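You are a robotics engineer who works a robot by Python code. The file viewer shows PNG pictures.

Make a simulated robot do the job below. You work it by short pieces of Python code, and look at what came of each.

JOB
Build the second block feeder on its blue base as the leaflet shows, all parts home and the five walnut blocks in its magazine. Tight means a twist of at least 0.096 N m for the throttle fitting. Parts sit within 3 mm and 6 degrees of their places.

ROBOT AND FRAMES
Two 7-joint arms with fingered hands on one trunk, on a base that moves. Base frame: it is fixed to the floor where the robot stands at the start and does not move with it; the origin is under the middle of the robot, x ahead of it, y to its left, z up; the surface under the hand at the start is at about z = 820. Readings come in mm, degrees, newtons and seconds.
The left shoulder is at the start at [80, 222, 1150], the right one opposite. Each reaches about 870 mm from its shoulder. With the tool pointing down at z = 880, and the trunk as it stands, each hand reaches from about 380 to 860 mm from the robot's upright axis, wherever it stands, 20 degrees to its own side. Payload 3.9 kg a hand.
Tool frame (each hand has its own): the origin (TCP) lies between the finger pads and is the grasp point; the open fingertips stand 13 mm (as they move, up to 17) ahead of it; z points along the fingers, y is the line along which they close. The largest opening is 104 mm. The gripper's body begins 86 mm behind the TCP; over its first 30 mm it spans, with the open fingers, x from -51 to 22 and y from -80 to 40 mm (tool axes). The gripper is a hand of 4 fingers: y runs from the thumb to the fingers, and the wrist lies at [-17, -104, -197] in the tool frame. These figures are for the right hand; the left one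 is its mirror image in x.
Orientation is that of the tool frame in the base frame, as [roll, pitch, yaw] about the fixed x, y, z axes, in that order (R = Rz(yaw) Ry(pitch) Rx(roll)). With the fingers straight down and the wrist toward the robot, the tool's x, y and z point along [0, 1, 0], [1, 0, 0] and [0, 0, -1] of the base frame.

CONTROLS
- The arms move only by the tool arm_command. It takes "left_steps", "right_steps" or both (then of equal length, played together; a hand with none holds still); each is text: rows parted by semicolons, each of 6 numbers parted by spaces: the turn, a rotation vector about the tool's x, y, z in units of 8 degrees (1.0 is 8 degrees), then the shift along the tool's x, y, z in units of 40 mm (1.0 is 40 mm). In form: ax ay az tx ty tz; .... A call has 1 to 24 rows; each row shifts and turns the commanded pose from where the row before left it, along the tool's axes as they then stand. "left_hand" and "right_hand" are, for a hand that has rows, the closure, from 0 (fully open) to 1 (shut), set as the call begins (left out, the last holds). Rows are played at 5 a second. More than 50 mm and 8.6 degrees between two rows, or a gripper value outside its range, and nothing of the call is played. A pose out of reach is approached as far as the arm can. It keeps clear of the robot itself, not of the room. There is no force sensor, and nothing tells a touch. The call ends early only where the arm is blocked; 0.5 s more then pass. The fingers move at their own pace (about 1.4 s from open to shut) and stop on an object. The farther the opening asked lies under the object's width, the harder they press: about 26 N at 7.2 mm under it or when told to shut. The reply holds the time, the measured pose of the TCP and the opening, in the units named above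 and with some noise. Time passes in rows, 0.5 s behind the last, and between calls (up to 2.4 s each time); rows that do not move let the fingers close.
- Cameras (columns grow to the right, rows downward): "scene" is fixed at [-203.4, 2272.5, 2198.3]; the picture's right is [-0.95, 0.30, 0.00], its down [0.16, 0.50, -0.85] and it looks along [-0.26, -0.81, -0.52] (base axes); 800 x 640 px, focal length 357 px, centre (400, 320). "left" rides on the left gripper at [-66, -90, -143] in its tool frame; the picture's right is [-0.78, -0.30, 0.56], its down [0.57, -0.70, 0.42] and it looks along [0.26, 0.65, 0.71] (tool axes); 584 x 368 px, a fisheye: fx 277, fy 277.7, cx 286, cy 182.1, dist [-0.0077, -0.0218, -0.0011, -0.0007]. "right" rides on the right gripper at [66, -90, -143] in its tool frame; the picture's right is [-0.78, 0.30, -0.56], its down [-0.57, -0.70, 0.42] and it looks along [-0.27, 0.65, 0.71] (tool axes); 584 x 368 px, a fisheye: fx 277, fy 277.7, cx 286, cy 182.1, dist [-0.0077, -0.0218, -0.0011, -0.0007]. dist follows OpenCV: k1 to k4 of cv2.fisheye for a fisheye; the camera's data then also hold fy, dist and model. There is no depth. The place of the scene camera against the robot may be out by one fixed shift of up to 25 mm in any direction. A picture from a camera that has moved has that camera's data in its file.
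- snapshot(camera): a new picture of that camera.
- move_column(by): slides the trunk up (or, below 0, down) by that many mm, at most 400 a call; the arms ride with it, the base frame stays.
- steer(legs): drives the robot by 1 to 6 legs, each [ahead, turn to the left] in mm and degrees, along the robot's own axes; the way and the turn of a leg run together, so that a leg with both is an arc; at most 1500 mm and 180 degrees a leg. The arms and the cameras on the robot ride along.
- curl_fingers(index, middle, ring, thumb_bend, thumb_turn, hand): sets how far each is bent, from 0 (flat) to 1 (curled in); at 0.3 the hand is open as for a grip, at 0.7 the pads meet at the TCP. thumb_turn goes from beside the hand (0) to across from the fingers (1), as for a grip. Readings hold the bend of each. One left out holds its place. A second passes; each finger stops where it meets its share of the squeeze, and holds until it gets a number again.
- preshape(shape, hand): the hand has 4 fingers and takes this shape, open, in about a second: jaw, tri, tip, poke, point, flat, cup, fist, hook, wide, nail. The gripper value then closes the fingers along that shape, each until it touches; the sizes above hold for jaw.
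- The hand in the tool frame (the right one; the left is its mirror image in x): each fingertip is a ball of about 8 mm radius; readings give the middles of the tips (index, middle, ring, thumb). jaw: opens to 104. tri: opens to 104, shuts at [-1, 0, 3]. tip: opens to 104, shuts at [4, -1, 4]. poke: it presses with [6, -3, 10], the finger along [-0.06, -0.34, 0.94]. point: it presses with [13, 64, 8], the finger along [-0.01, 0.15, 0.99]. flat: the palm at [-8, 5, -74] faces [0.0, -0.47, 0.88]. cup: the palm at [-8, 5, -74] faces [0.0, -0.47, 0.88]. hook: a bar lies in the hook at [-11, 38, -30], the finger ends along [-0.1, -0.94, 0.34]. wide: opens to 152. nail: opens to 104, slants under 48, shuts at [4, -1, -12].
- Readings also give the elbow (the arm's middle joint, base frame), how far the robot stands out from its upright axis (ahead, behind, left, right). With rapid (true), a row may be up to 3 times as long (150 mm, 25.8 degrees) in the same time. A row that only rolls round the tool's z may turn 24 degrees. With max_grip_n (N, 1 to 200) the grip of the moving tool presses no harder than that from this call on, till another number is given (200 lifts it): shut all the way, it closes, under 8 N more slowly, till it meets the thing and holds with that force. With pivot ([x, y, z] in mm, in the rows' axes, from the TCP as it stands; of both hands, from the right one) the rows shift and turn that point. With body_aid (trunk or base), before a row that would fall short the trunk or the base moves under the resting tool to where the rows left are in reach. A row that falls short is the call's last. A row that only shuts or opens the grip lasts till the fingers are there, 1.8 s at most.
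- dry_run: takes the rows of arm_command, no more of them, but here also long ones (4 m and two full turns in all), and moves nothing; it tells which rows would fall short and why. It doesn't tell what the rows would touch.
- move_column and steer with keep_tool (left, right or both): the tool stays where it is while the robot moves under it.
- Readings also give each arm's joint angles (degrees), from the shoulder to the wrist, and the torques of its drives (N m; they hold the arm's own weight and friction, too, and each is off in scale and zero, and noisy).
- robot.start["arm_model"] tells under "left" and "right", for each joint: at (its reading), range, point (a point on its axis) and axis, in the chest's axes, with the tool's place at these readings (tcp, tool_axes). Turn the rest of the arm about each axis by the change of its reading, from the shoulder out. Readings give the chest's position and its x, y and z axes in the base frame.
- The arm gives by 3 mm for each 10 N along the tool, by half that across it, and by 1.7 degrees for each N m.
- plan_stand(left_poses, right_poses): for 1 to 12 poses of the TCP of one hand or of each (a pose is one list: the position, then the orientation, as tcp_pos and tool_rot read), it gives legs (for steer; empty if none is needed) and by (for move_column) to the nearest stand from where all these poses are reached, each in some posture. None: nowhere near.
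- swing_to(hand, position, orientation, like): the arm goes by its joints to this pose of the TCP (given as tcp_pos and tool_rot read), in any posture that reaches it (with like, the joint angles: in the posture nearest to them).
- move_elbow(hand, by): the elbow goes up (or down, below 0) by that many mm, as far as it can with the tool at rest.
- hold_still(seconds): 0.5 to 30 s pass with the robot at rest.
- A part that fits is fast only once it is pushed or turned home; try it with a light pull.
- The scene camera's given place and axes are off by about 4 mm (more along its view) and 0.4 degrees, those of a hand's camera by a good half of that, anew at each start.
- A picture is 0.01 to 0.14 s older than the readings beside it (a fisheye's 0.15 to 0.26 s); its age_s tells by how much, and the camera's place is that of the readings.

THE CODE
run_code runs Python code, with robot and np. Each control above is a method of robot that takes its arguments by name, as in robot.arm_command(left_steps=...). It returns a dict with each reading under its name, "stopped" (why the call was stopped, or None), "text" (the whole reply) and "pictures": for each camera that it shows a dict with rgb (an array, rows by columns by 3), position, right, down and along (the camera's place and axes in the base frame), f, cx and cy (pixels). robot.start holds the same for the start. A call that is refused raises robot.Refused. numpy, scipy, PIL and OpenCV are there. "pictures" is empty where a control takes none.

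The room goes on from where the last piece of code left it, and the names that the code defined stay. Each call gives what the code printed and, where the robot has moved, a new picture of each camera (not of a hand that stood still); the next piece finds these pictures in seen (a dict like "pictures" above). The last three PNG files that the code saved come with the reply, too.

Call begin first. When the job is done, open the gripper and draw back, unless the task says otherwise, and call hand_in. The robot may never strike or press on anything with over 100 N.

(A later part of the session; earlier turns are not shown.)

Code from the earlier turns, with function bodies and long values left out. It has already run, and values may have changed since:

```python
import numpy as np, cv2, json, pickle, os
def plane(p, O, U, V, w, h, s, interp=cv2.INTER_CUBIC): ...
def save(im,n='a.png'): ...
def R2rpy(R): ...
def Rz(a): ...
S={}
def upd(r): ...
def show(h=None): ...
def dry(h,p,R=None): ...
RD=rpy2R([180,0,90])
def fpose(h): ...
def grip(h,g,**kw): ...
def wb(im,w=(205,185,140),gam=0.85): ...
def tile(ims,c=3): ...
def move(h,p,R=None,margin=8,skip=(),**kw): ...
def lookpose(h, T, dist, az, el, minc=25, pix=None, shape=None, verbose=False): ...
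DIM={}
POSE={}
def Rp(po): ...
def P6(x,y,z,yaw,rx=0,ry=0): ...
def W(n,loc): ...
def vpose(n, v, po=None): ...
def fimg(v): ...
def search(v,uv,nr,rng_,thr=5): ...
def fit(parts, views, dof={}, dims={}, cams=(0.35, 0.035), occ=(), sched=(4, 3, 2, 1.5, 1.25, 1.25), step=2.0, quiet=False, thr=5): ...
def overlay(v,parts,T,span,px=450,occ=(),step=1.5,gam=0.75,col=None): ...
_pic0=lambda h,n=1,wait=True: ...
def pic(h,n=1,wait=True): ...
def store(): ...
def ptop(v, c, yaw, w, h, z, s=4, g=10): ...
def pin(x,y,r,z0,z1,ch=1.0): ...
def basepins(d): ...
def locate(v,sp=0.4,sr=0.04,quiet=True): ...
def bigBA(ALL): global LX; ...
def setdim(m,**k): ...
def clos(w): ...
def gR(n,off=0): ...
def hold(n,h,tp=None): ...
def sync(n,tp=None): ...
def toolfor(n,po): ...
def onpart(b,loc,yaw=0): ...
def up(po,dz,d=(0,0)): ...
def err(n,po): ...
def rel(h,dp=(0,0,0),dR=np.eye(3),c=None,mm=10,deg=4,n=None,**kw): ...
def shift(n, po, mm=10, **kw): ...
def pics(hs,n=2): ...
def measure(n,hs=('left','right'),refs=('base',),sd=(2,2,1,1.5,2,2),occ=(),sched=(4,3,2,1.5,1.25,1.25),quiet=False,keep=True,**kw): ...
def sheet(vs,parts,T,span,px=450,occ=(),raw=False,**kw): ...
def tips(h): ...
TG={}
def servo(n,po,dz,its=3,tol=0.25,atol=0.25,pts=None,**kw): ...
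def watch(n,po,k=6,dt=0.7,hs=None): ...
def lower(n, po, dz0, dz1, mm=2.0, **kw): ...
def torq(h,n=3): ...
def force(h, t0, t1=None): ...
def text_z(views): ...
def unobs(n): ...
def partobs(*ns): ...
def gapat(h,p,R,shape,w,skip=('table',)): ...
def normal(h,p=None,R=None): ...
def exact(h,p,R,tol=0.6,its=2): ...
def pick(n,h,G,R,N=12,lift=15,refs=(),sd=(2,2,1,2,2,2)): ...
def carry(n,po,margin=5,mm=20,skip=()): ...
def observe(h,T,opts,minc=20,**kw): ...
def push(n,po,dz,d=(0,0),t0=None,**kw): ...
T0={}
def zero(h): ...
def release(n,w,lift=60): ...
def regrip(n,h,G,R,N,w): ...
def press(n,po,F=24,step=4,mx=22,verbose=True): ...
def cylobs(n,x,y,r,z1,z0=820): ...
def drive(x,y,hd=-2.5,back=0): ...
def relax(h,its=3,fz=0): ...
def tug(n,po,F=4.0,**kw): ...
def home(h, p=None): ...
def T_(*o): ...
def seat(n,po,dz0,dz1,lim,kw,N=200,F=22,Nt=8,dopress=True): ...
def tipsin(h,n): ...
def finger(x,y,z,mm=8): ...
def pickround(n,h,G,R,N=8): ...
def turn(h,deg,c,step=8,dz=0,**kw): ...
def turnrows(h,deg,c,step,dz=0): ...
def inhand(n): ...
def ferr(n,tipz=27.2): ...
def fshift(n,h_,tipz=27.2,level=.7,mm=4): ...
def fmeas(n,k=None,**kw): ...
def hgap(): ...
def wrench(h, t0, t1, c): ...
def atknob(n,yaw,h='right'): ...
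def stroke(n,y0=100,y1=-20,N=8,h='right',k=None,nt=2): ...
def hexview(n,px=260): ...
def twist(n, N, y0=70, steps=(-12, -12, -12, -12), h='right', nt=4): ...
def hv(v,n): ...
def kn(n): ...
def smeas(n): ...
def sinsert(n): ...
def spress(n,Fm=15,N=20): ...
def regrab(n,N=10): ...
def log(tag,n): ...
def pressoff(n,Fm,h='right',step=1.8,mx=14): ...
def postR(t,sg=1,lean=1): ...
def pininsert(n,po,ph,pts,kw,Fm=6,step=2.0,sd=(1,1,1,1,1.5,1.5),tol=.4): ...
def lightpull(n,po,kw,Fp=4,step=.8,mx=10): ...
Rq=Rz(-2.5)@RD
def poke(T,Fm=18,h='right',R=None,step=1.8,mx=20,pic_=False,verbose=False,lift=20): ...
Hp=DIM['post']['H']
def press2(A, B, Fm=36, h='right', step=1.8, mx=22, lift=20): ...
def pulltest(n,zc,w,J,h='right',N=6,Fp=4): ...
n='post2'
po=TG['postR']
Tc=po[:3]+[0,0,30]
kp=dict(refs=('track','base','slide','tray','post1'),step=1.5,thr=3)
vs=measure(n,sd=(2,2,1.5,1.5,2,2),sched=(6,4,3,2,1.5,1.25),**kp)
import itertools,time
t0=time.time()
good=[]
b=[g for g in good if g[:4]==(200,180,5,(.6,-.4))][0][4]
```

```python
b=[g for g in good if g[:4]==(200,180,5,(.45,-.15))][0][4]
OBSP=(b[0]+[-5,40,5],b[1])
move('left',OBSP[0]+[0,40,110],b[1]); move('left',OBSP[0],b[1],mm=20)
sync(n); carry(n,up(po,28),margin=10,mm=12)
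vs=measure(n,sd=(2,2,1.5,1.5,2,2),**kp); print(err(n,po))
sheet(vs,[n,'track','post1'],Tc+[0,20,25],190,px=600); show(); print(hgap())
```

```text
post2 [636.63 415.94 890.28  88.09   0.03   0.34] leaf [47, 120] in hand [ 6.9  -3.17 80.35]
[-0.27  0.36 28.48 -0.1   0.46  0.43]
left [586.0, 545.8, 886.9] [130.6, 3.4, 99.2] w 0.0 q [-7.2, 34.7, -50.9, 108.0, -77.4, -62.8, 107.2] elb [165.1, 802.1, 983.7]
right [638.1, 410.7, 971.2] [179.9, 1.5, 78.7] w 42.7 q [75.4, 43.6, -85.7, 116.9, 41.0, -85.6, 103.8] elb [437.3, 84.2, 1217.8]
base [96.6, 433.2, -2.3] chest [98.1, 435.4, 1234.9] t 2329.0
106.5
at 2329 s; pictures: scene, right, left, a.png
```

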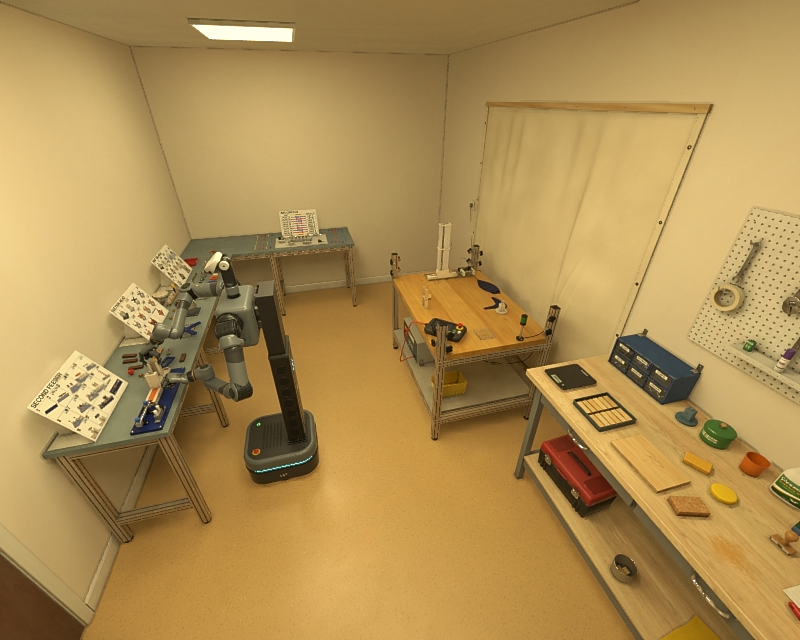

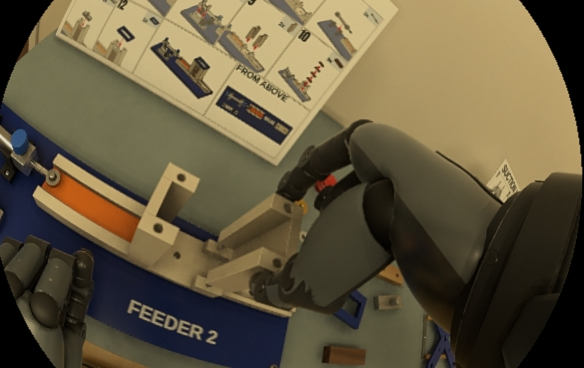

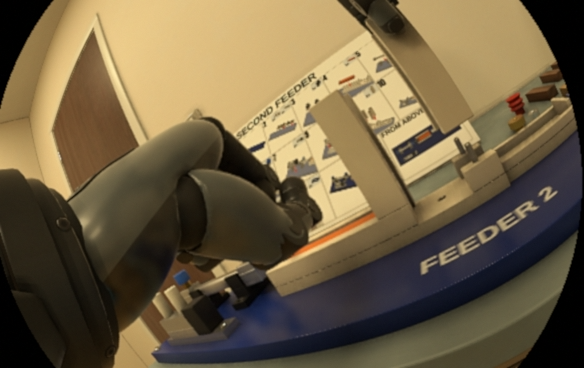

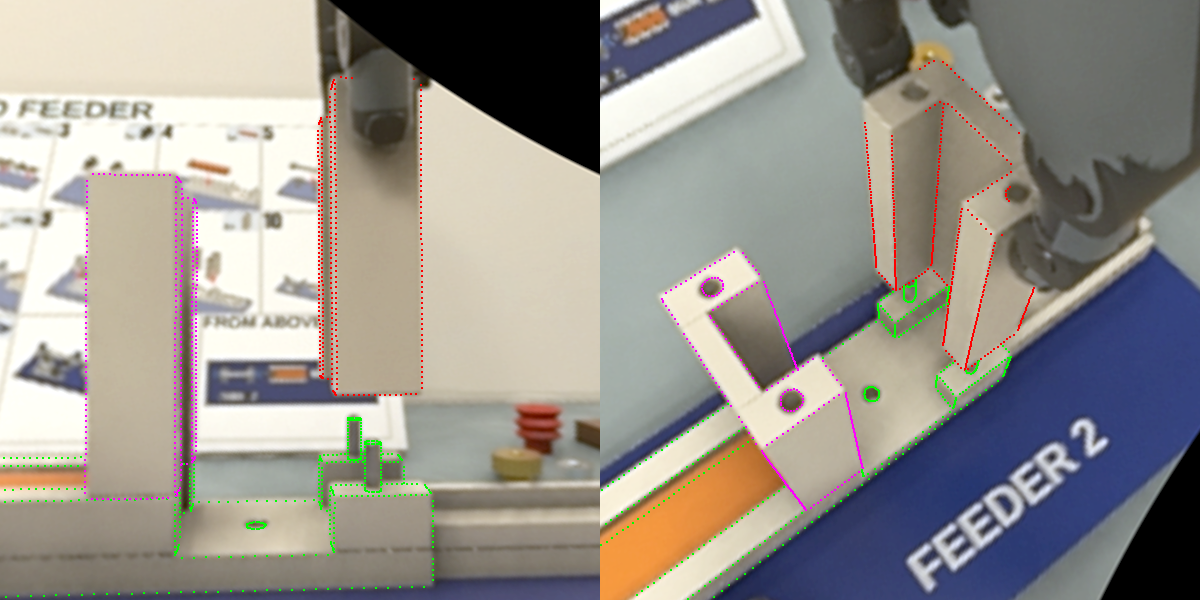

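```python
vs=pininsert(n,po,14.7,[[0,19.3,0],[0,-19.3,0]],kp,Fm=4)
sheet(vs,[n,'track','post1'],Tc+[0,20,15],170,px=600)
```

```text
post2 err [ 0.39 -0.57 19.95 -0.17 -0.03 -0.13] hand [ 6.87 -3.28 80.5 ]
post2 err [ 0.46 -0.8  17.66 -0.24 -0.04 -0.13] hand [ 6.9  -3.24 80.37]
post2 err [ 0.08  1.33 17.07  0.27 -0.08 -0.14] hand [ 6.89 -3.38 79.71]
post2 err [-0.14 -0.05 16.13 -0.05  0.08  0.2 ] hand [ 6.8  -3.31 79.95]
  2.0 [ 0.03 -0.37 14.57 -0.07 -0.01  0.24] hand [ 6.89 -3.32 79.92] F [ 0.08 -0.12 -0.31]
  2.0 [ 0.43  0.21 12.5   0.26 -0.21  0.27] hand [ 7.08 -3.73 79.85] F [-0.59 -0.06 -0.53]
  2.0 [ 0.41  0.11 10.45  0.27 -0.5   0.3 ] hand [ 7.4  -3.73 80.11] F [ 0.03 -0.13 -0.61]
  2.0 [ 0.45  0.15  8.1   0.36 -0.41  0.34] hand [ 7.24 -3.76 80.22] F [-0.62  0.05  0.  ]
  2.0 [ 0.42  0.11  6.79  0.34 -0.38  0.33] hand [ 7.2  -3.75 80.15] F [ 0.03 -0.12 -0.63]
  2.0 [ 0.44  0.07  4.87  0.29 -0.28  0.35] hand [ 7.11 -3.75 79.96] F [-0.42 -0.14  0.2 ]
  2.0 [ 0.56  0.28  2.38  0.37 -0.62  0.32] hand [ 7.56 -3.92 80.02] F [ 0.33 -0.19 -1.01]
  2.0 [ 0.55  0.21  2.05 -0.03 -0.07  0.37] hand [ 6.96 -3.54 79.32] F [-0.53  0.37  1.91]
  2.0 [ 0.55  0.23  0.91 -0.02 -0.35  0.37] hand [ 7.17 -3.4  80.01] F [0.34 0.77 4.4 ]
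at 2345 s; pictures: scene, right, a.png
```

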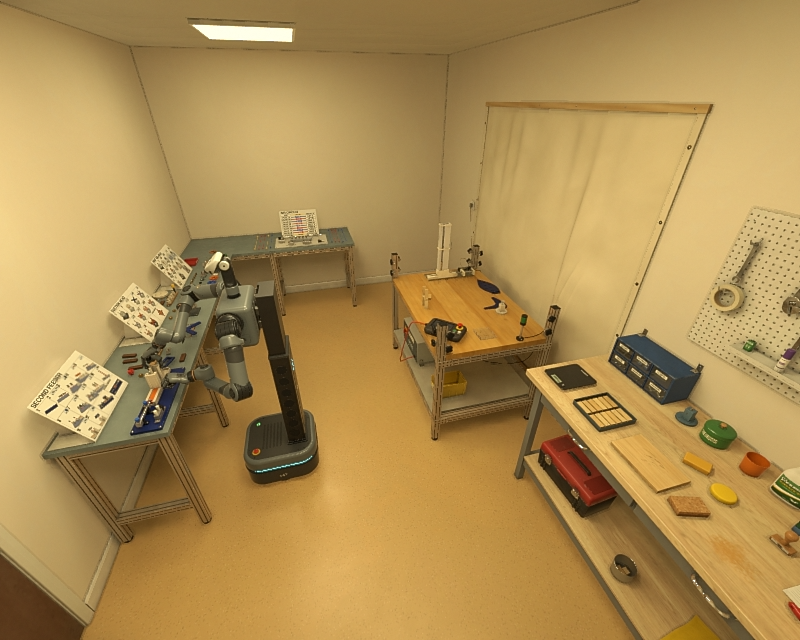

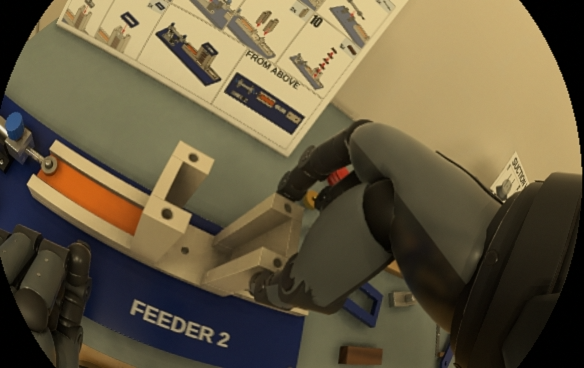

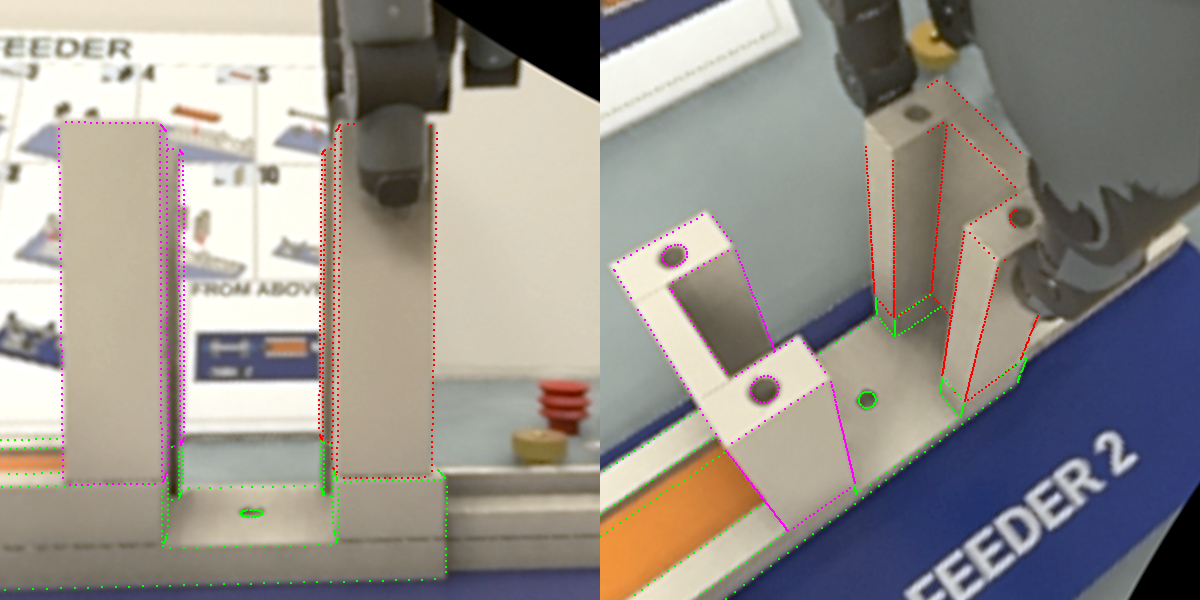

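```python
release(n,66,45); POSE[n]=up(po,.6); partobs(n)
grip('right',clos(22.6),max_grip_n=200); upd(robot.hold_still(seconds=1.5)); tips('right')
va=press2(W(n,[0,19.3,Hp+.8]),W(n,[0,-19.3,Hp+.8]),Fm=28)
J2=po[:3]+Rp(po)@[0,20,0]
pulltest(n,78,66,J2)
```

```text
right w 20.1 [[7.8, 18.7, 4.1], [-11.4, -4.2, -45.0], [-29.9, -7.7, -54.4], [-0.3, -19.6, 2.2]] [0.62, 0.93, 0.95, 0.64, 1.0]
5.4 [ 0.78 -0.44  4.13] [0.9 2.5 3.4] [3.  1.9 1.6]
end 7.2 [-0.71 -0.9   2.57] [8.6 1.9 1.6] [-7.5  4.4  2.4]
pull 0.9 [ 1.   -0.46 -0.81]
pull 1.8 [ 1.23 -0.45 -0.44]
pull 2.7 [ 1.6  -0.62 -0.16]
pull 3.6 [ 1.71 -0.05 -0.37]
pull 4.5 [ 1.67 -0.21 -0.12]
[ 1.38 -1.09  2.6 ]
at 2380 s; pictures: scene, right, a.png
```

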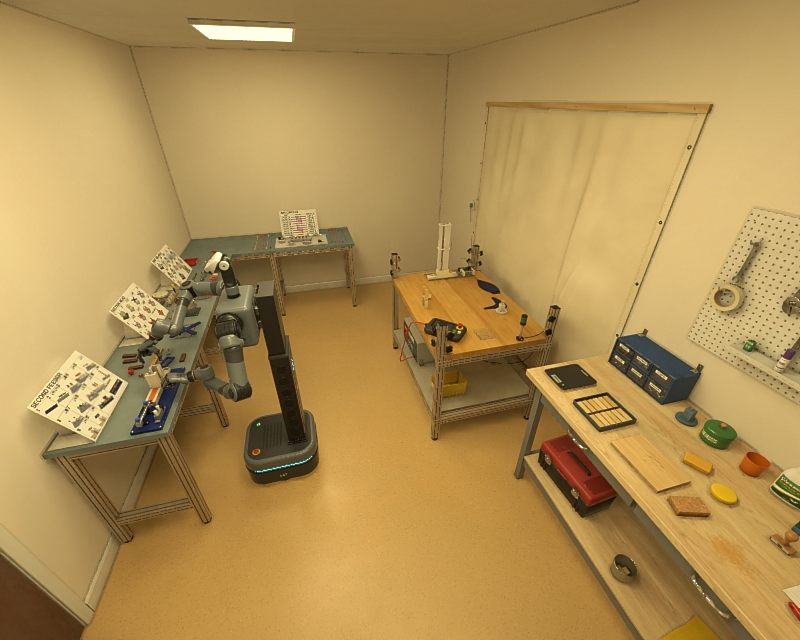

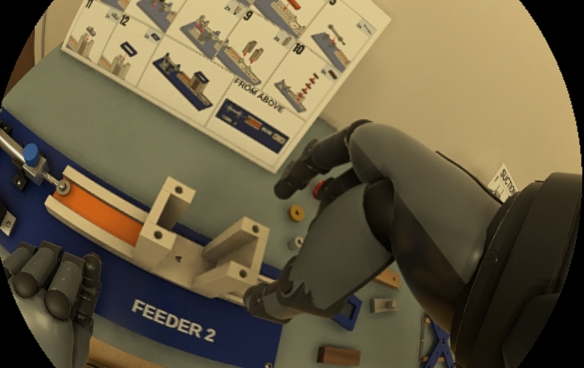

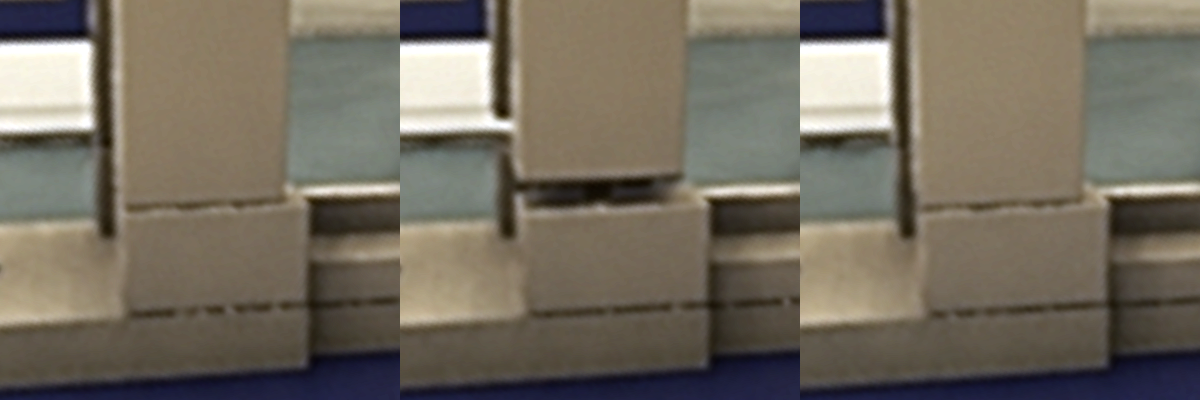

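```python
rel('right',[0,0,15],mm=15); upd(robot.preshape(shape='poke',hand='right')); upd(robot.hold_still(seconds=2)); rel('right',[0,0,2],mm=2); upd(robot.hold_still(seconds=1.5)); tips('right')
for k in ('post2','post1'):
    for s in(1,-1): poke(W(k,[0,s*19.3,Hp+.6]),Fm=24,lift=18)
rel('right',[-10,-10,30],mm=15)
vs=pics(['left','right'],4)
fit(['post1','post2','track','base','slide','tray'],vs,dof={k:(.7,.7,1,1,1,1) for k in('post1','post2')},dims={'post':dict(H=1)},step=1.2,thr=3,quiet=True)
print(err('post1',TG['postL']),err('post2',TG['postR']),DIM['post']['H']); partobs('post1','post2'); store()
Tm=W('track',[132.4,0,65]); sheet(vs,['post1','post2','track'],Tm,170,px=600)
```

```text
right w 0.1 [[5.8, -11.3, -1.0], [-10.6, -3.2, -46.4], [-30.4, -7.4, -53.9], [16.7, -3.0, -35.2]] [0.74, 0.93, 0.95, 1.0, 0.85]
poke 14.4 [-13.13  -4.85  25.14] [2.82 1.09 7.39] 
poke 19.8 [ 1.35 -1.98 26.63] [-1.08  1.95  8.74] 
poke 21.6 [ 1.41 -2.22 27.28] [ 0.45 -1.13  7.39] 
poke 18.0 [-0.46 -3.74 24.97] [-0.21 -1.21  8.55] 
[ 0.2   0.27  0.68  0.03 -0.13  0.52] [ 0.24  0.14  0.85 -0.72  0.26 -1.65] 89.19559371899497
at 2434 s; pictures: scene, right, a.png
```

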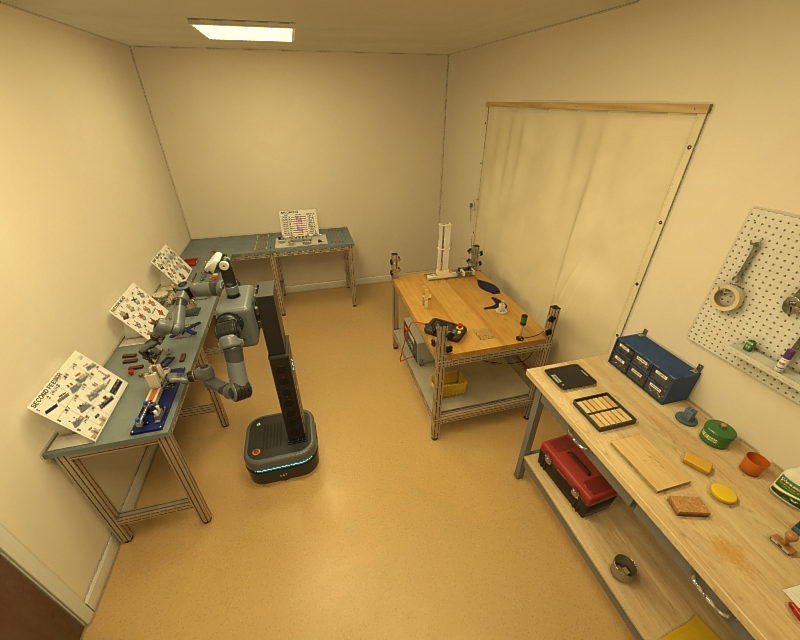

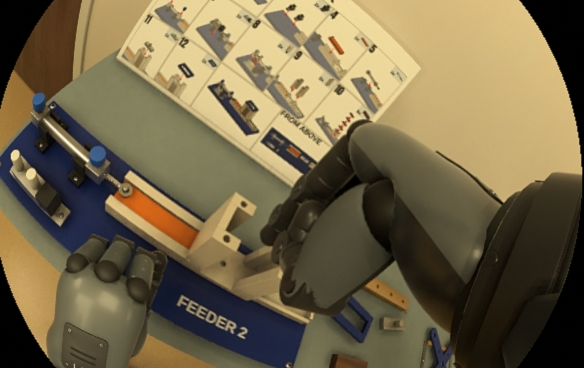

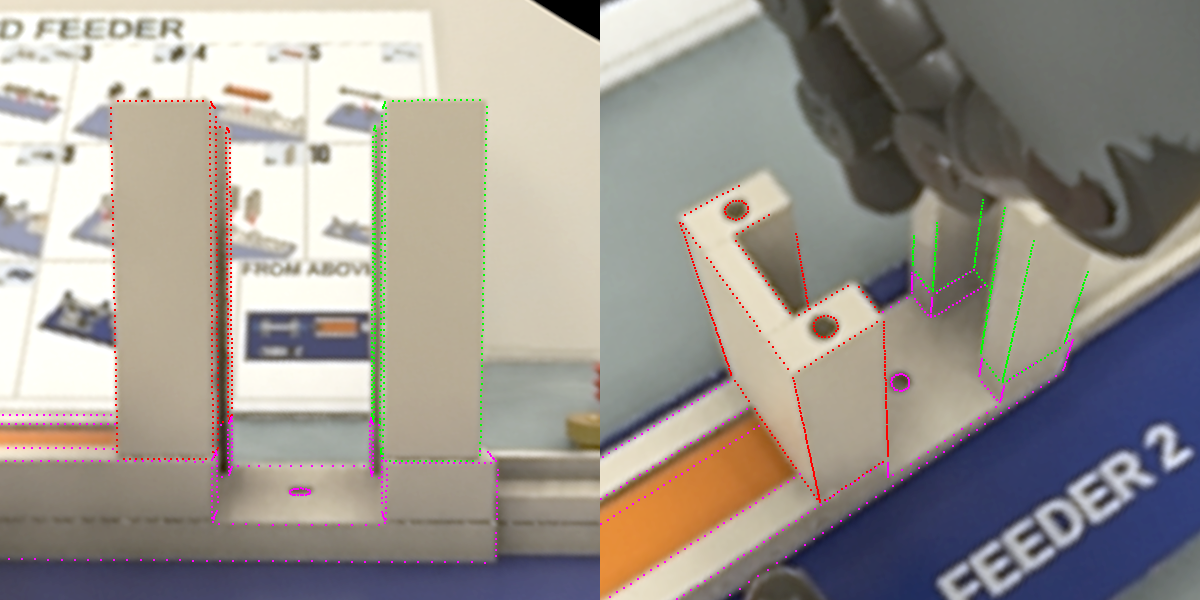

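```python
move('right',[620,290,1030],Rq)
upd(robot.preshape(shape='jaw',hand='right')); grip('right',0.0); upd(robot.hold_still(seconds=1))
ARC={'i':[],'t':[],'m':[],'r':[]}
upd(robot.curl_fingers(thumb_bend=0.0,thumb_turn=1,middle=0,ring=0,hand='right'))
for b in (0,.15,.3,.45,.55,.65,.7,.74,.78,.82,.86,.9,1.0):
    upd(robot.curl_fingers(index=b,hand='right')); upd(robot.hold_still(seconds=.5)); ARC['i'].append((b,S['right_bend'][0],S['right_fingertips'][0])); print('index',ARC['i'][-1])
print(S['right_fingertips'],S['right_bend'])
upd(robot.curl_fingers(index=0,hand='right'))
for b in (0,.15,.3,.37,.44,.5,.56,.62,.7,.78,.86,.93,1.0):
    upd(robot.curl_fingers(thumb_bend=b,hand='right')); upd(robot.hold_still(seconds=.5)); ARC['t'].append((b,S['right_bend'][3],S['right_fingertips'][3])); print('thumb',ARC['t'][-1])
tips('right')
```

```text
index (0, 0.31, [11.1, 57.1, 2.5])
index (0.15, 0.31, [11.1, 57.1, 2.5])
index (0.3, 0.31, [11.1, 57.1, 2.5])
index (0.45, 0.31, [11.1, 57.1, 2.5])
index (0.55, 0.37, [10.6, 46.9, 6.0])
index (0.65, 0.52, [8.3, 26.5, 6.6])
index (0.7, 0.68, [8.0, 9.9, 4.5])
index (0.74, 0.73, [7.4, 0.0, -1.3])
index (0.78, 0.76, [6.4, -4.3, -5.5])
index (0.82, 0.78, [5.8, -8.8, -9.0])
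index (0.86, 0.81, [6.7, -12.8, -15.6])
index (0.9, 0.85, [6.3, -16.8, -24.2])
index (1.0, 0.88, [5.5, -17.5, -30.3])
[[5.5, -17.5, -30.3], [-10.8, 95.3, -12.3], [-37.8, 93.7, -22.3], [2.3, -77.9, -8.0]] [0.88, 0.08, 0.03, 0.0, 0.95]
thumb (0, 0.0, [2.3, -77.9, -8.0])
thumb (0.15, 0.0, [1.2, -69.6, -3.3])
thumb (0.3, 0.05, [0.1, -61.7, -0.8])
thumb (0.37, 0.32, [-1.1, -59.3, 2.5])
thumb (0.44, 0.29, [-2.5, -61.0, -0.1])
thumb (0.5, 0.32, [-3.5, -58.5, 1.1])
thumb (0.56, 0.32, [-4.2, -53.1, 2.9])
thumb (0.62, 0.32, [-5.2, -45.5, 3.5])
thumb (0.7, 0.32, [-4.1, -29.4, 5.2])
thumb (0.78, 0.32, [-2.5, -18.6, 5.8])
thumb (0.86, 0.16, [-0.5, -9.0, 4.2])
thumb (0.93, 0.35, [1.4, -3.0, 4.4])
thumb (1.0, 0.87, [7.8, 25.9, -14.0])
right w 51.5 [[16.3, 90.8, -21.8], [-10.8, 95.3, -12.3], [-37.8, 93.7, -22.3], [7.8, 25.9, -14.0]] [0.05, 0.08, 0.03, 0.87, 1.0]
at 2486 s; pictures: scene, right
```

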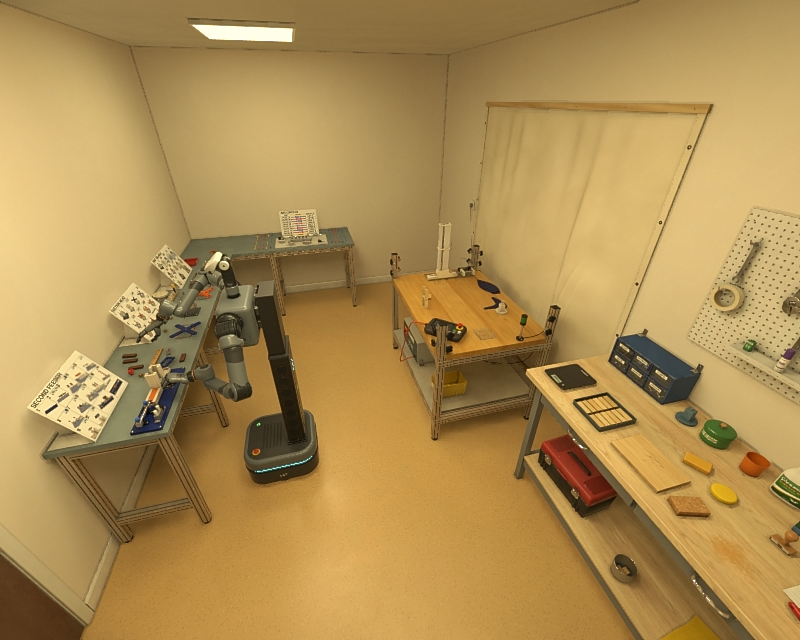

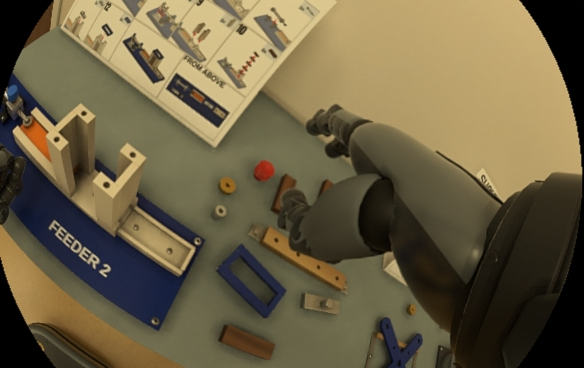

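```python
upd(robot.preshape(shape='jaw',hand='right')); grip('right',0.0,max_grip_n=200); upd(robot.hold_still(seconds=1))
ARC={'i':[],'t':[]}
r=upd(robot.curl_fingers(thumb_bend=0.0,thumb_turn=1,middle=0,ring=0,index=0,hand='right')); print(r['text'][-1500:]); upd(robot.hold_still(seconds=1.5)); tips('right')
for b in (.15,.3,.5,.65,.7,.74,.78,.82,.86,.9,1.0):
    upd(robot.curl_fingers(index=b,hand='right')); upd(robot.hold_still(seconds=.5)); ARC['i'].append((b,S['right_bend'][0],S['right_fingertips'][0])); print('index',ARC['i'][-1])
upd(robot.curl_fingers(index=0,hand='right')); upd(robot.hold_still(seconds=1.5))
for b in (.15,.3,.37,.44,.5,.56,.62,.7,.8,.9,1.0):
    upd(robot.curl_fingers(thumb_bend=b,hand='right')); upd(robot.hold_still(seconds=.5)); ARC['t'].append((b,S['right_bend'][3],S['right_fingertips'][3])); print('thumb',ARC['t'][-1])
tips('right')
```

```text
time_s: 2489.4
left_tcp_pos: [586.6, 545.5, 886.4]
left_tool_rot: [130.6, 3.4, 99.1]
left_grip_width: 0.0
left_shape: fist
left_bend: [0.99, 1.0, 1.0, 0.85, 0.84]
left_fingertips: [[-8.1, -4.2, -55.4], [9.9, -7.1, -55.7], [30.0, -10.1, -60.5], [-21.2, 16.2, -18.4]]
left_joint angles: [-6.7, 35.1, -51.4, 107.9, -77.0, -63.3, 107.4]
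left_joint torques: [4.53, 1.15, 2.71, 7.88, -0.97, -0.28, 0.05]
left_elbow: [165.9, 800.4, 984.9]
right_tcp_pos: [619.9, 289.0, 1030.7]
right_tool_rot: [179.8, 0.3, 87.8]
right_grip_width: 145.3
right_shape: fingers
right_bend: [0.13, 0.08, 0.01, 0.13, 0.95]
right_fingertips: [[15.2, 82.2, -11.2], [-10.8, 94.3, -12.2], [-38.6, 96.0, -21.9], [3.0, -77.9, -8.7]]
right_joint angles: [70.6, 74.2, -77.2, 134.6, 46.2, -71.9, 85.6]
right_joint torques: [13.62, 4.76, 7.88, -0.62, -1.58, 0.14, 0.08]
right_elbow: [338.7, -26.6, 1265.5]
trunk travel left (down, up): [-688.0, 252.0]
robot x, y, heading: [96.6, 433.2, -2.3]
stands out: [635.0, 241.0, 448.0, 521.0]
chest position: [98.2, 436.3, 1235.6]
chest axes: [[0.9991, -0.0424, -0.0001], [0.0424, 0.9991, 0.0], [0.0001, 0.0, 1.0]]
right w 162.6 [[16.8, 98.3, -26.4], [-10.9, 105.3, -19.0], [-39.1, 97.0, -24.3], [2.5, -78.2, -7.7]] [0.0, 0.0, 0.0, 0.01, 0.95]
index (0.15, 0.15, [14.4, 79.2, -7.4])
index (0.3, 0.31, [12.3, 59.3, 2.8])
index (0.5, 0.5, [9.5, 34.2, 3.9])
index (0.65, 0.65, [8.4, 14.4, 3.3])
index (0.7, 0.69, [7.1, 7.9, 3.5])
index (0.74, 0.74, [6.8, -0.7, -1.0])
index (0.78, 0.78, [6.0, -8.0, -9.5])
index (0.82, 0.82, [6.4, -13.0, -17.7])
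index (0.86, 0.86, [5.2, -15.1, -28.1])
index (0.9, 0.9, [6.0, -15.1, -36.9])
index (1.0, 0.99, [8.0, -7.4, -54.5])
thumb (0.15, 0.2, [1.9, -71.4, -3.9])
thumb (0.3, 0.32, [1.0, -61.8, 1.2])
thumb (0.37, 0.32, [-1.4, -56.4, 1.6])
thumb (0.44, 0.33, [-2.0, -55.7, 1.6])
thumb (0.5, 0.32, [-3.0, -48.6, 2.6])
thumb (0.56, 0.32, [-3.4, -43.5, 4.0])
thumb (0.62, 0.32, [-3.6, -37.3, 5.0])
thumb (0.7, 0.32, [-2.7, -20.8, 5.8])
thumb (0.8, 0.15, [-0.7, -12.4, 4.8])
thumb (0.9, 0.04, [0.7, -3.1, 2.5])
thumb (1.0, 0.92, [8.9, 28.6, -16.6])
right w 54.0 [[16.9, 96.2, -25.0], [-10.9, 105.3, -19.0], [-39.1, 97.0, -24.3], [8.9, 28.6, -16.6]] [0.0, 0.0, 0.0, 0.92, 1.0]
at 2530 s; pictures: scene
```

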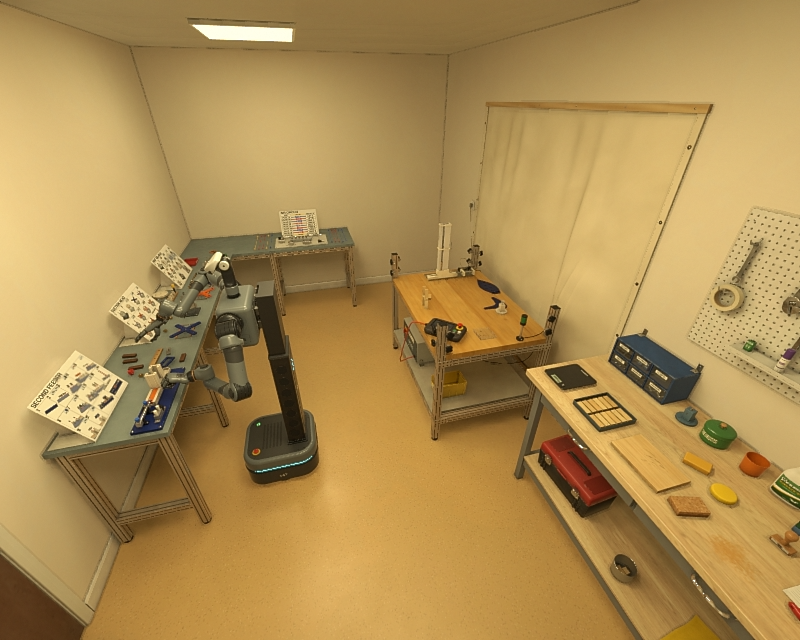

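```python
upd(robot.preshape(shape='tip',hand='right')); grip('right',clos(24),max_grip_n=200); upd(robot.hold_still(seconds=1.5)); tips('right')
upd(robot.curl_fingers(middle=0,ring=0,hand='right')); upd(robot.hold_still(seconds=2)); tips('right'); print(S['right_shape'])
move('left',OBSP[0]+[0,60,130],OBSP[1])
move('right',[650,330,1030],Rq)
p,R=fpose('right'); Th=p+R@[0,0,-55]
observe('left',Th,[(230,90,0),(250,95,0),(250,100,5),(270,105,5)],minc=15)
v=pics(['left'],4)[0]; p,R=fpose('right')
def toolplane(v,p,R,x,y0=-100,y1=120,z0=-160,z1=20,s=3,gam=.55):
    im=wb(plane(v,p+R@[x,y0,z0],R[:,1],R[:,2],y1-y0,z1-z0,s),gam=gam).copy()
    for y in range(y0,y1+1,20):
        cv2.putText(im,str(y),(int((y-y0)*s)-10,12),0,.4,(255,0,255),1,cv2.LINE_AA)
        for z in range(z0,z1+1,20): cv2.drawMarker(im,(int((y-y0)*s),int((z-z0)*s)),(255,0,255),cv2.MARKER_CROSS,6,1)
    for z in range(z0,z1+1,20): cv2.putText(im,str(z),(2,int((z-z0)*s)+4),0,.4,(255,0,255),1,cv2.LINE_AA)
    return im
print(R.T@(v['position']-p)); save(tile([toolplane(v,p,R,8),toolplane(v,p,R,-30)],2)); HV=[(v,p,R)]
```

```text
right w 21.3 [[7.9, 19.2, 4.9], [-11.4, -3.0, -46.1], [-29.9, -7.3, -54.2], [0.1, -21.1, 2.8]] [0.61, 0.93, 0.95, 0.62, 1.0]
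right w 26.1 [[7.9, 19.2, 4.9], [-10.6, 71.8, -6.8], [-34.9, 61.7, -11.7], [0.1, -21.1, 2.8]] [0.61, 0.23, 0.29, 0.48, 1.0]
fingers
observer at 230 90 0 [42.5, 41.2, -58.8, 72.9, 3.6, 39.1, 111.4]
[231.66 -11.02 -53.3 ]
at 2544 s; pictures: scene, right, left, a.png
```

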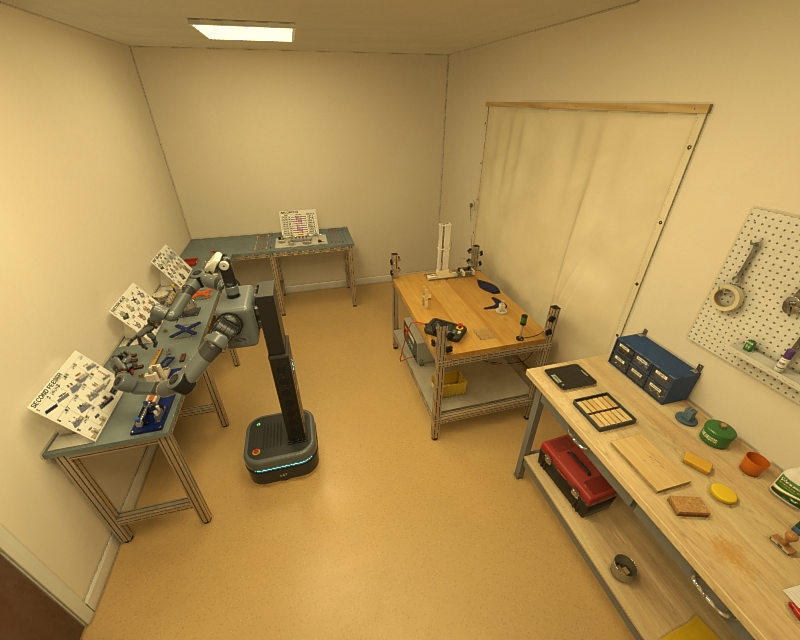

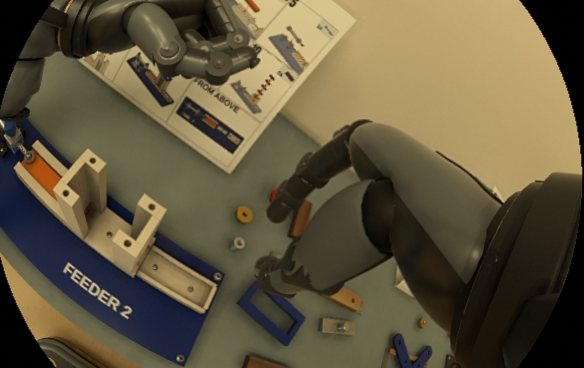

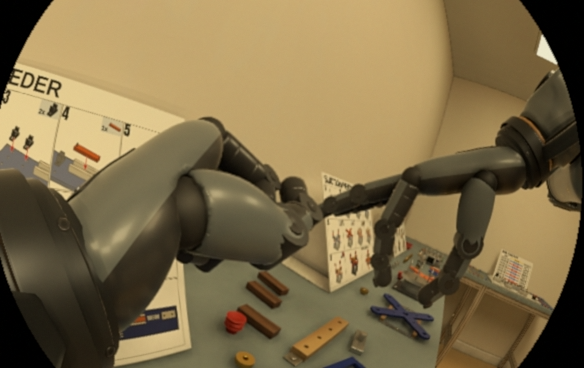

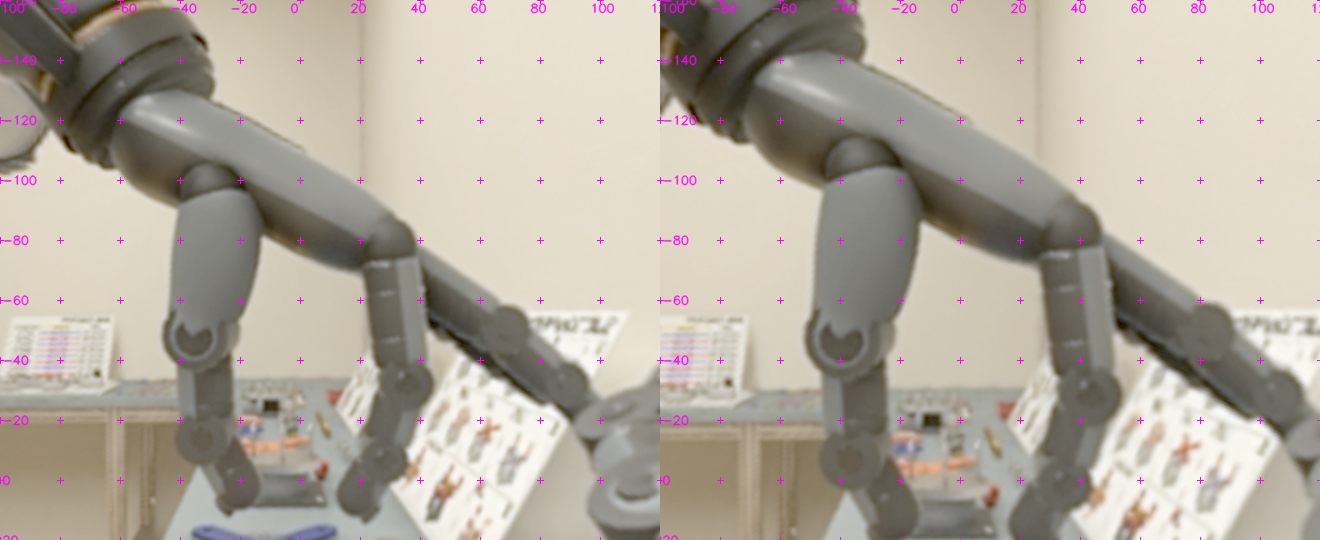

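```python
n='block1'
move('left',[650,640,1080],Rz(-10)@RD)
upd(robot.preshape(shape='tri',hand='right')); grip('right',clos(44),max_grip_n=12); upd(robot.hold_still(seconds=1.5))
R=gR(n,0); print(R2rpy(RD.T@R)); G=W(n,[0,0,9.5])-R@[4,-1,3.5]
move('right',G+[0,0,110],R); v1=pics(['right'],3); move('right',G+[0,0,50],R); v2=pics(['right'],3)
print(POSE[n]); fit([n,'base','frame','weight'],v1+v2,dof={n:(2,2,.2,2,0,0)},step=1.2,thr=3); partobs(n)
R=gR(n,0); G=W(n,[0,0,9.5])-R@[4,-1,3.5]; print(gapat('right',G,R,'tri',44,skip=(n,'table')),G)
sheet(v1+v2,[n,'frame'],W(n,[0,0,7]),150,px=450); show('right'); print(DIM['block'])
```

```text
[0.   0.   0.73]
[572.41 189.33 820.54 -90.73   0.     0.  ]
block1 [572.37 189.64 820.59 -90.72   0.     0.  ] sd [0.1  0.09 0.19 0.13 0.   0.  ] n 462 inl 0.94
base [617.02 541.62 835.33 -92.5    0.14  -0.01] sd [0. 0. 0. 0. 0. 0.] n 791 inl 0.51
frame [ 655.87  214.88  829.27 -109.14    0.      0.  ] sd [0. 0. 0. 0. 0. 0.] n 961 inl 0.82
weight [673.06  85.52 820.15 -79.71   0.     0.  ] sd [0. 0. 0. 0. 0. 0.] n 63 inl 0.89
(-0.7, 'frame#0') [573.32 185.63 833.59]
right [573.6, 186.6, 882.9] [179.8, 0.2, 89.1] w 44.6 q [49.2, 85.7, -88.1, 131.2, 16.1, -49.2, 91.0] elb [262.5, -64.3, 1235.0]
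base [96.6, 433.2, -2.3] chest [98.0, 434.8, 1235.1] t 2555.9
{'L': np.float64(74.73003915403403), 'W': np.float64(24.662855626751828), 'H': np.float64(14.024722497430753)}
at 2556 s; pictures: scene, right, left, a.png
```

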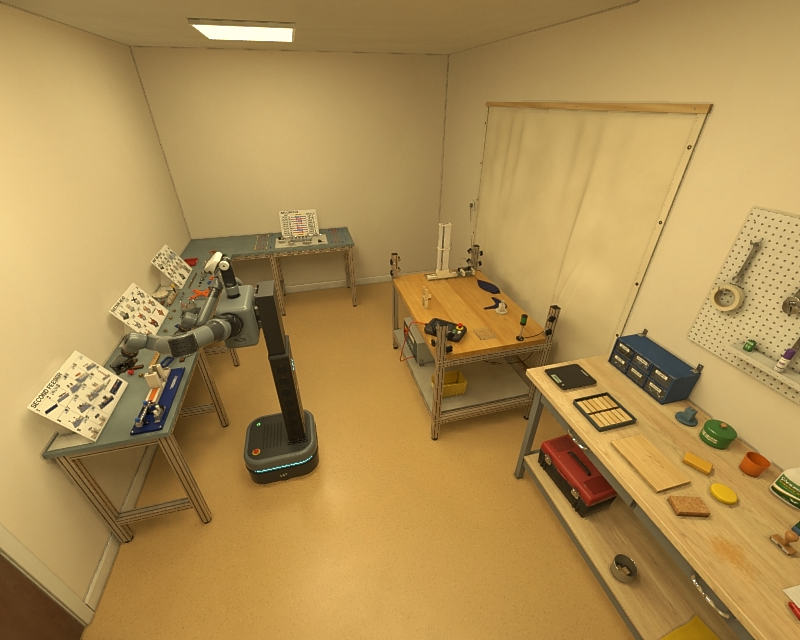

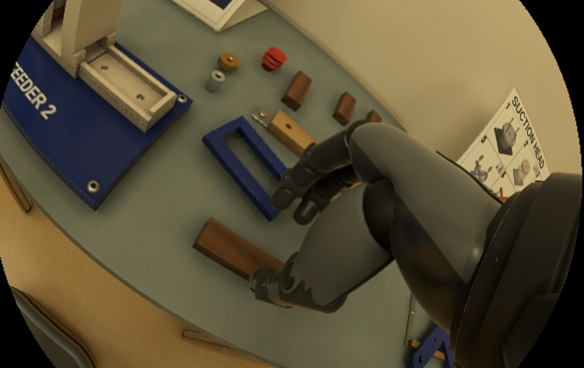

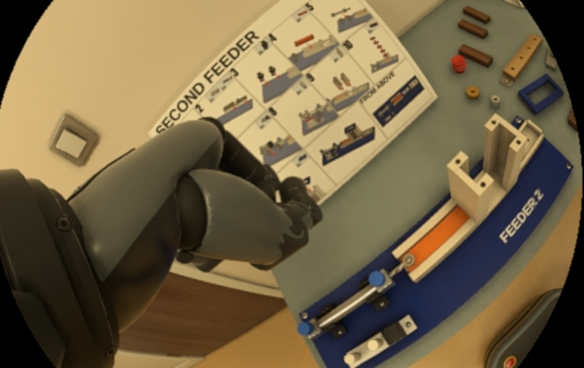

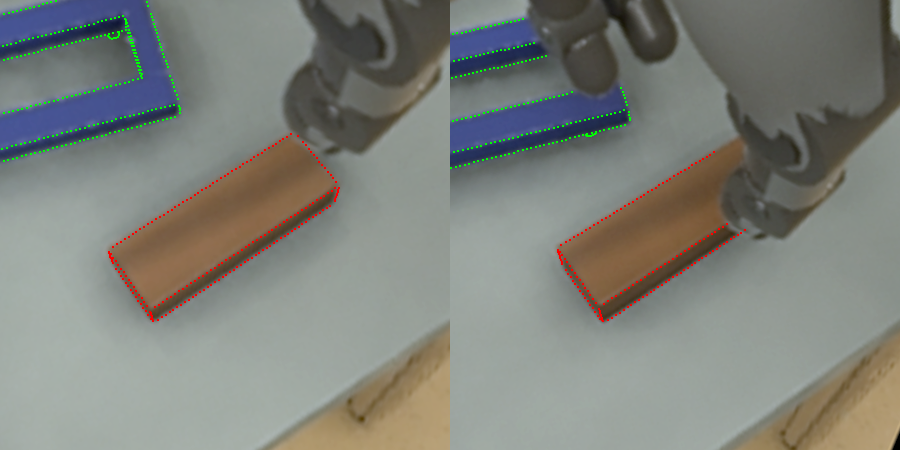

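```python
grip('right',clos(34),max_grip_n=12); upd(robot.hold_still(seconds=1)); tips('right')
G=W(n,[0,0,9.8])-R@[4,0,3.5]; print(gapat('right',G,R,'tri',34,skip=(n,'table')))
vs=pick(n,'right',G,R,N=12,lift=25,refs=('frame',),sd=(1,1.5,.7,2,2,1))
sync(n); spot=P6(580,15,820.3,-92)
carry(n,up(spot,25),margin=5); carry(n,up(spot,12),margin=3)
vs=measure(n,['right'],refs=('weight',),sd=(1,1,.7,2,2,1),thr=3,step=1.2)
sheet(vs,[n],W(n,[0,0,7]),130,px=450,raw=True); tips('right')
```

```text
right w 35.0 [[9.5, 24.6, 3.8], [-10.9, 25.3, 4.0], [-30.2, -7.3, -54.2], [-0.2, -24.5, 2.2]] [0.57, 0.57, 0.95, 0.56, 1.0]
(3.2, 'frame#0')
at [-0.83 -1.42 -0.25]
right w 20.4 [[7.7, 16.0, 3.3], [-11.6, 17.4, 4.2], [-30.4, -7.6, -61.7], [-0.6, -20.3, 2.5]] [0.63, 0.64, 1.0, 0.61, 1.0]
block1 [569.94 187.39 845.5  -90.56   0.72  -0.49] leaf [0] in hand [ 3.88 -1.95 13.34]
block1 [580.28  16.53 832.38 -94.66  -0.7   -0.11] leaf [0] in hand [ 4.44 -1.93 13.71]
right w 20.2 [[8.5, 16.0, 4.0], [-11.4, 15.1, 4.5], [-29.6, -3.8, -64.5], [1.1, -20.3, 3.5]] [0.63, 0.64, 1.0, 0.61, 1.0]
at 2568 s; pictures: scene, right, a.png
```

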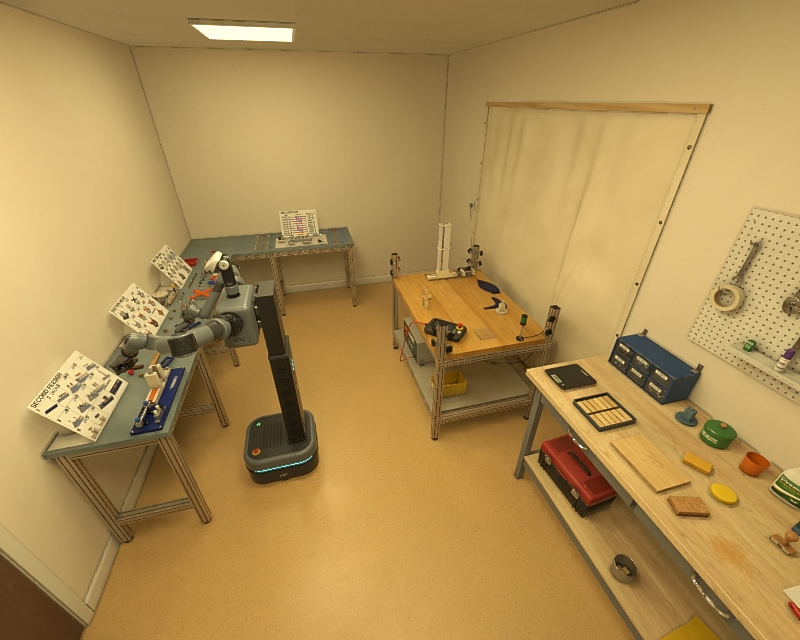

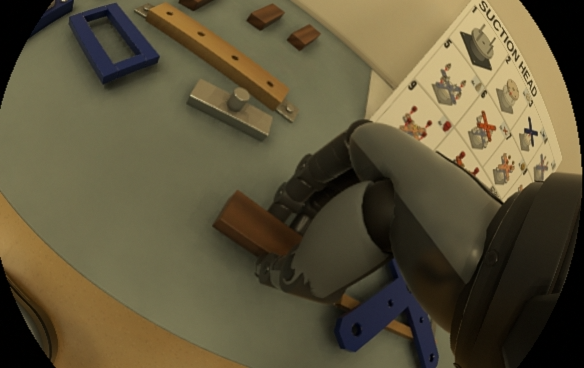

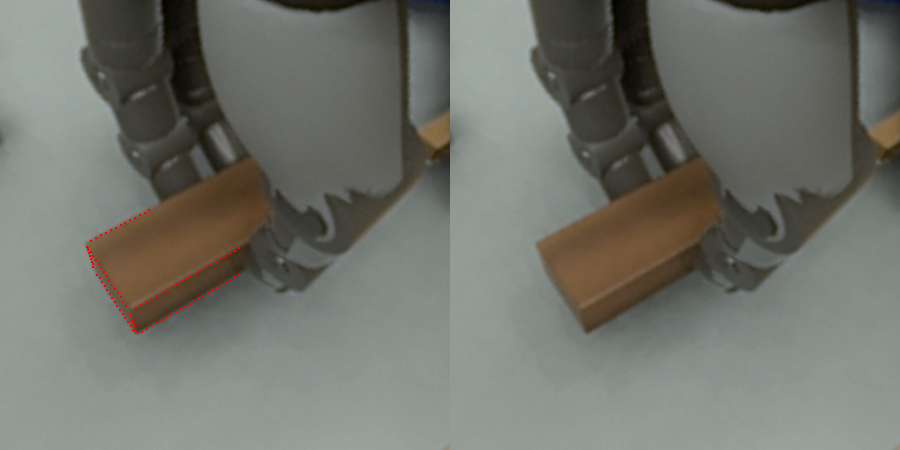

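```python
def setdown(n,po,w,lift=45,h='right'):
    shift(n,up(po,3),mm=4); zero(h)
    for i in range(5):
        rel(h,[0,0,-1.3],mm=1.3); F=force(h,T0[h])
        if F[2]>1.8: break
    print('set down',F); sync(n); release(n,w,lift); POSE[n][2]=po[2]; POSE[n][4:]=0
setdown(n,spot,40)
upd(robot.preshape(shape='tip',hand='right')); grip('right',clos(38),max_grip_n=14); upd(robot.hold_still(seconds=1.5)); tips('right')
upd(robot.curl_fingers(middle=0,ring=0,hand='right')); upd(robot.hold_still(seconds=3)); tips('right')
vs=measure(n,['right'],refs=('weight',),sd=(2,2,.1,2,0,0),thr=3,step=1.2)
for k in [dict(index=.66,thumb_bend=.66),dict(index=.55,thumb_bend=.55),dict(index=.70,thumb_bend=.45),dict(index=.64,thumb_bend=.40),dict(index=.55,thumb_bend=.55)]:
    upd(robot.curl_fingers(hand='right',**k)); a=[S['right_fingertips'][i] for i in(0,3)]; upd(robot.hold_still(seconds=1)); print(k,a,[S['right_fingertips'][i] for i in(0,3)],S['right_bend'])
```

```text
set down [-2.39 -0.2   5.63]
right w 38.0 [[8.7, 25.7, 4.0], [-10.8, -4.1, -46.1], [-30.0, -7.0, -53.7], [-0.1, -27.7, 3.0]] [0.56, 0.93, 0.95, 0.55, 1.0]
right w 39.7 [[8.7, 25.7, 4.0], [-11.2, 52.9, -6.5], [-33.9, 38.9, -11.5], [-0.1, -27.7, 3.0]] [0.56, 0.37, 0.49, 0.54, 1.0]
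block1 [580.25  16.61 820.3  -93.43   0.     0.  ] leaf [0]
{'index': 0.66, 'thumb_bend': 0.66} [[8.4, 12.6, 3.7], [2.1, -13.0, 1.7]] [[8.4, 12.6, 3.7], [2.1, -13.0, 1.7]] [0.66, 0.15, 0.23, 0.49, 1.0]
{'index': 0.55, 'thumb_bend': 0.55} [[8.5, 27.3, 4.6], [0.2, -28.3, 3.0]] [[8.5, 27.3, 4.6], [0.2, -28.3, 3.0]] [0.55, 0.03, 0.1, 0.48, 1.0]
{'index': 0.7, 'thumb_bend': 0.45} [[7.8, 12.9, 4.8], [-1.6, -45.3, 1.7]] [[7.5, 8.2, 4.2], [-4.3, -55.4, 0.3]] [0.7, 0.0, 0.0, 0.09, 1.0]
{'index': 0.64, 'thumb_bend': 0.4} [[7.6, 14.9, 4.5], [-4.8, -59.8, 0.5]] [[7.6, 14.9, 4.5], [-4.4, -61.1, 0.3]] [0.64, 0.0, 0.0, 0.05, 1.0]
{'index': 0.55, 'thumb_bend': 0.55} [[8.9, 27.4, 4.2], [-3.0, -48.2, 2.8]] [[9.3, 27.5, 4.5], [-2.8, -51.1, 3.6]] [0.55, 0.0, 0.0, 0.35, 1.0]
at 2596 s; pictures: scene, right
```

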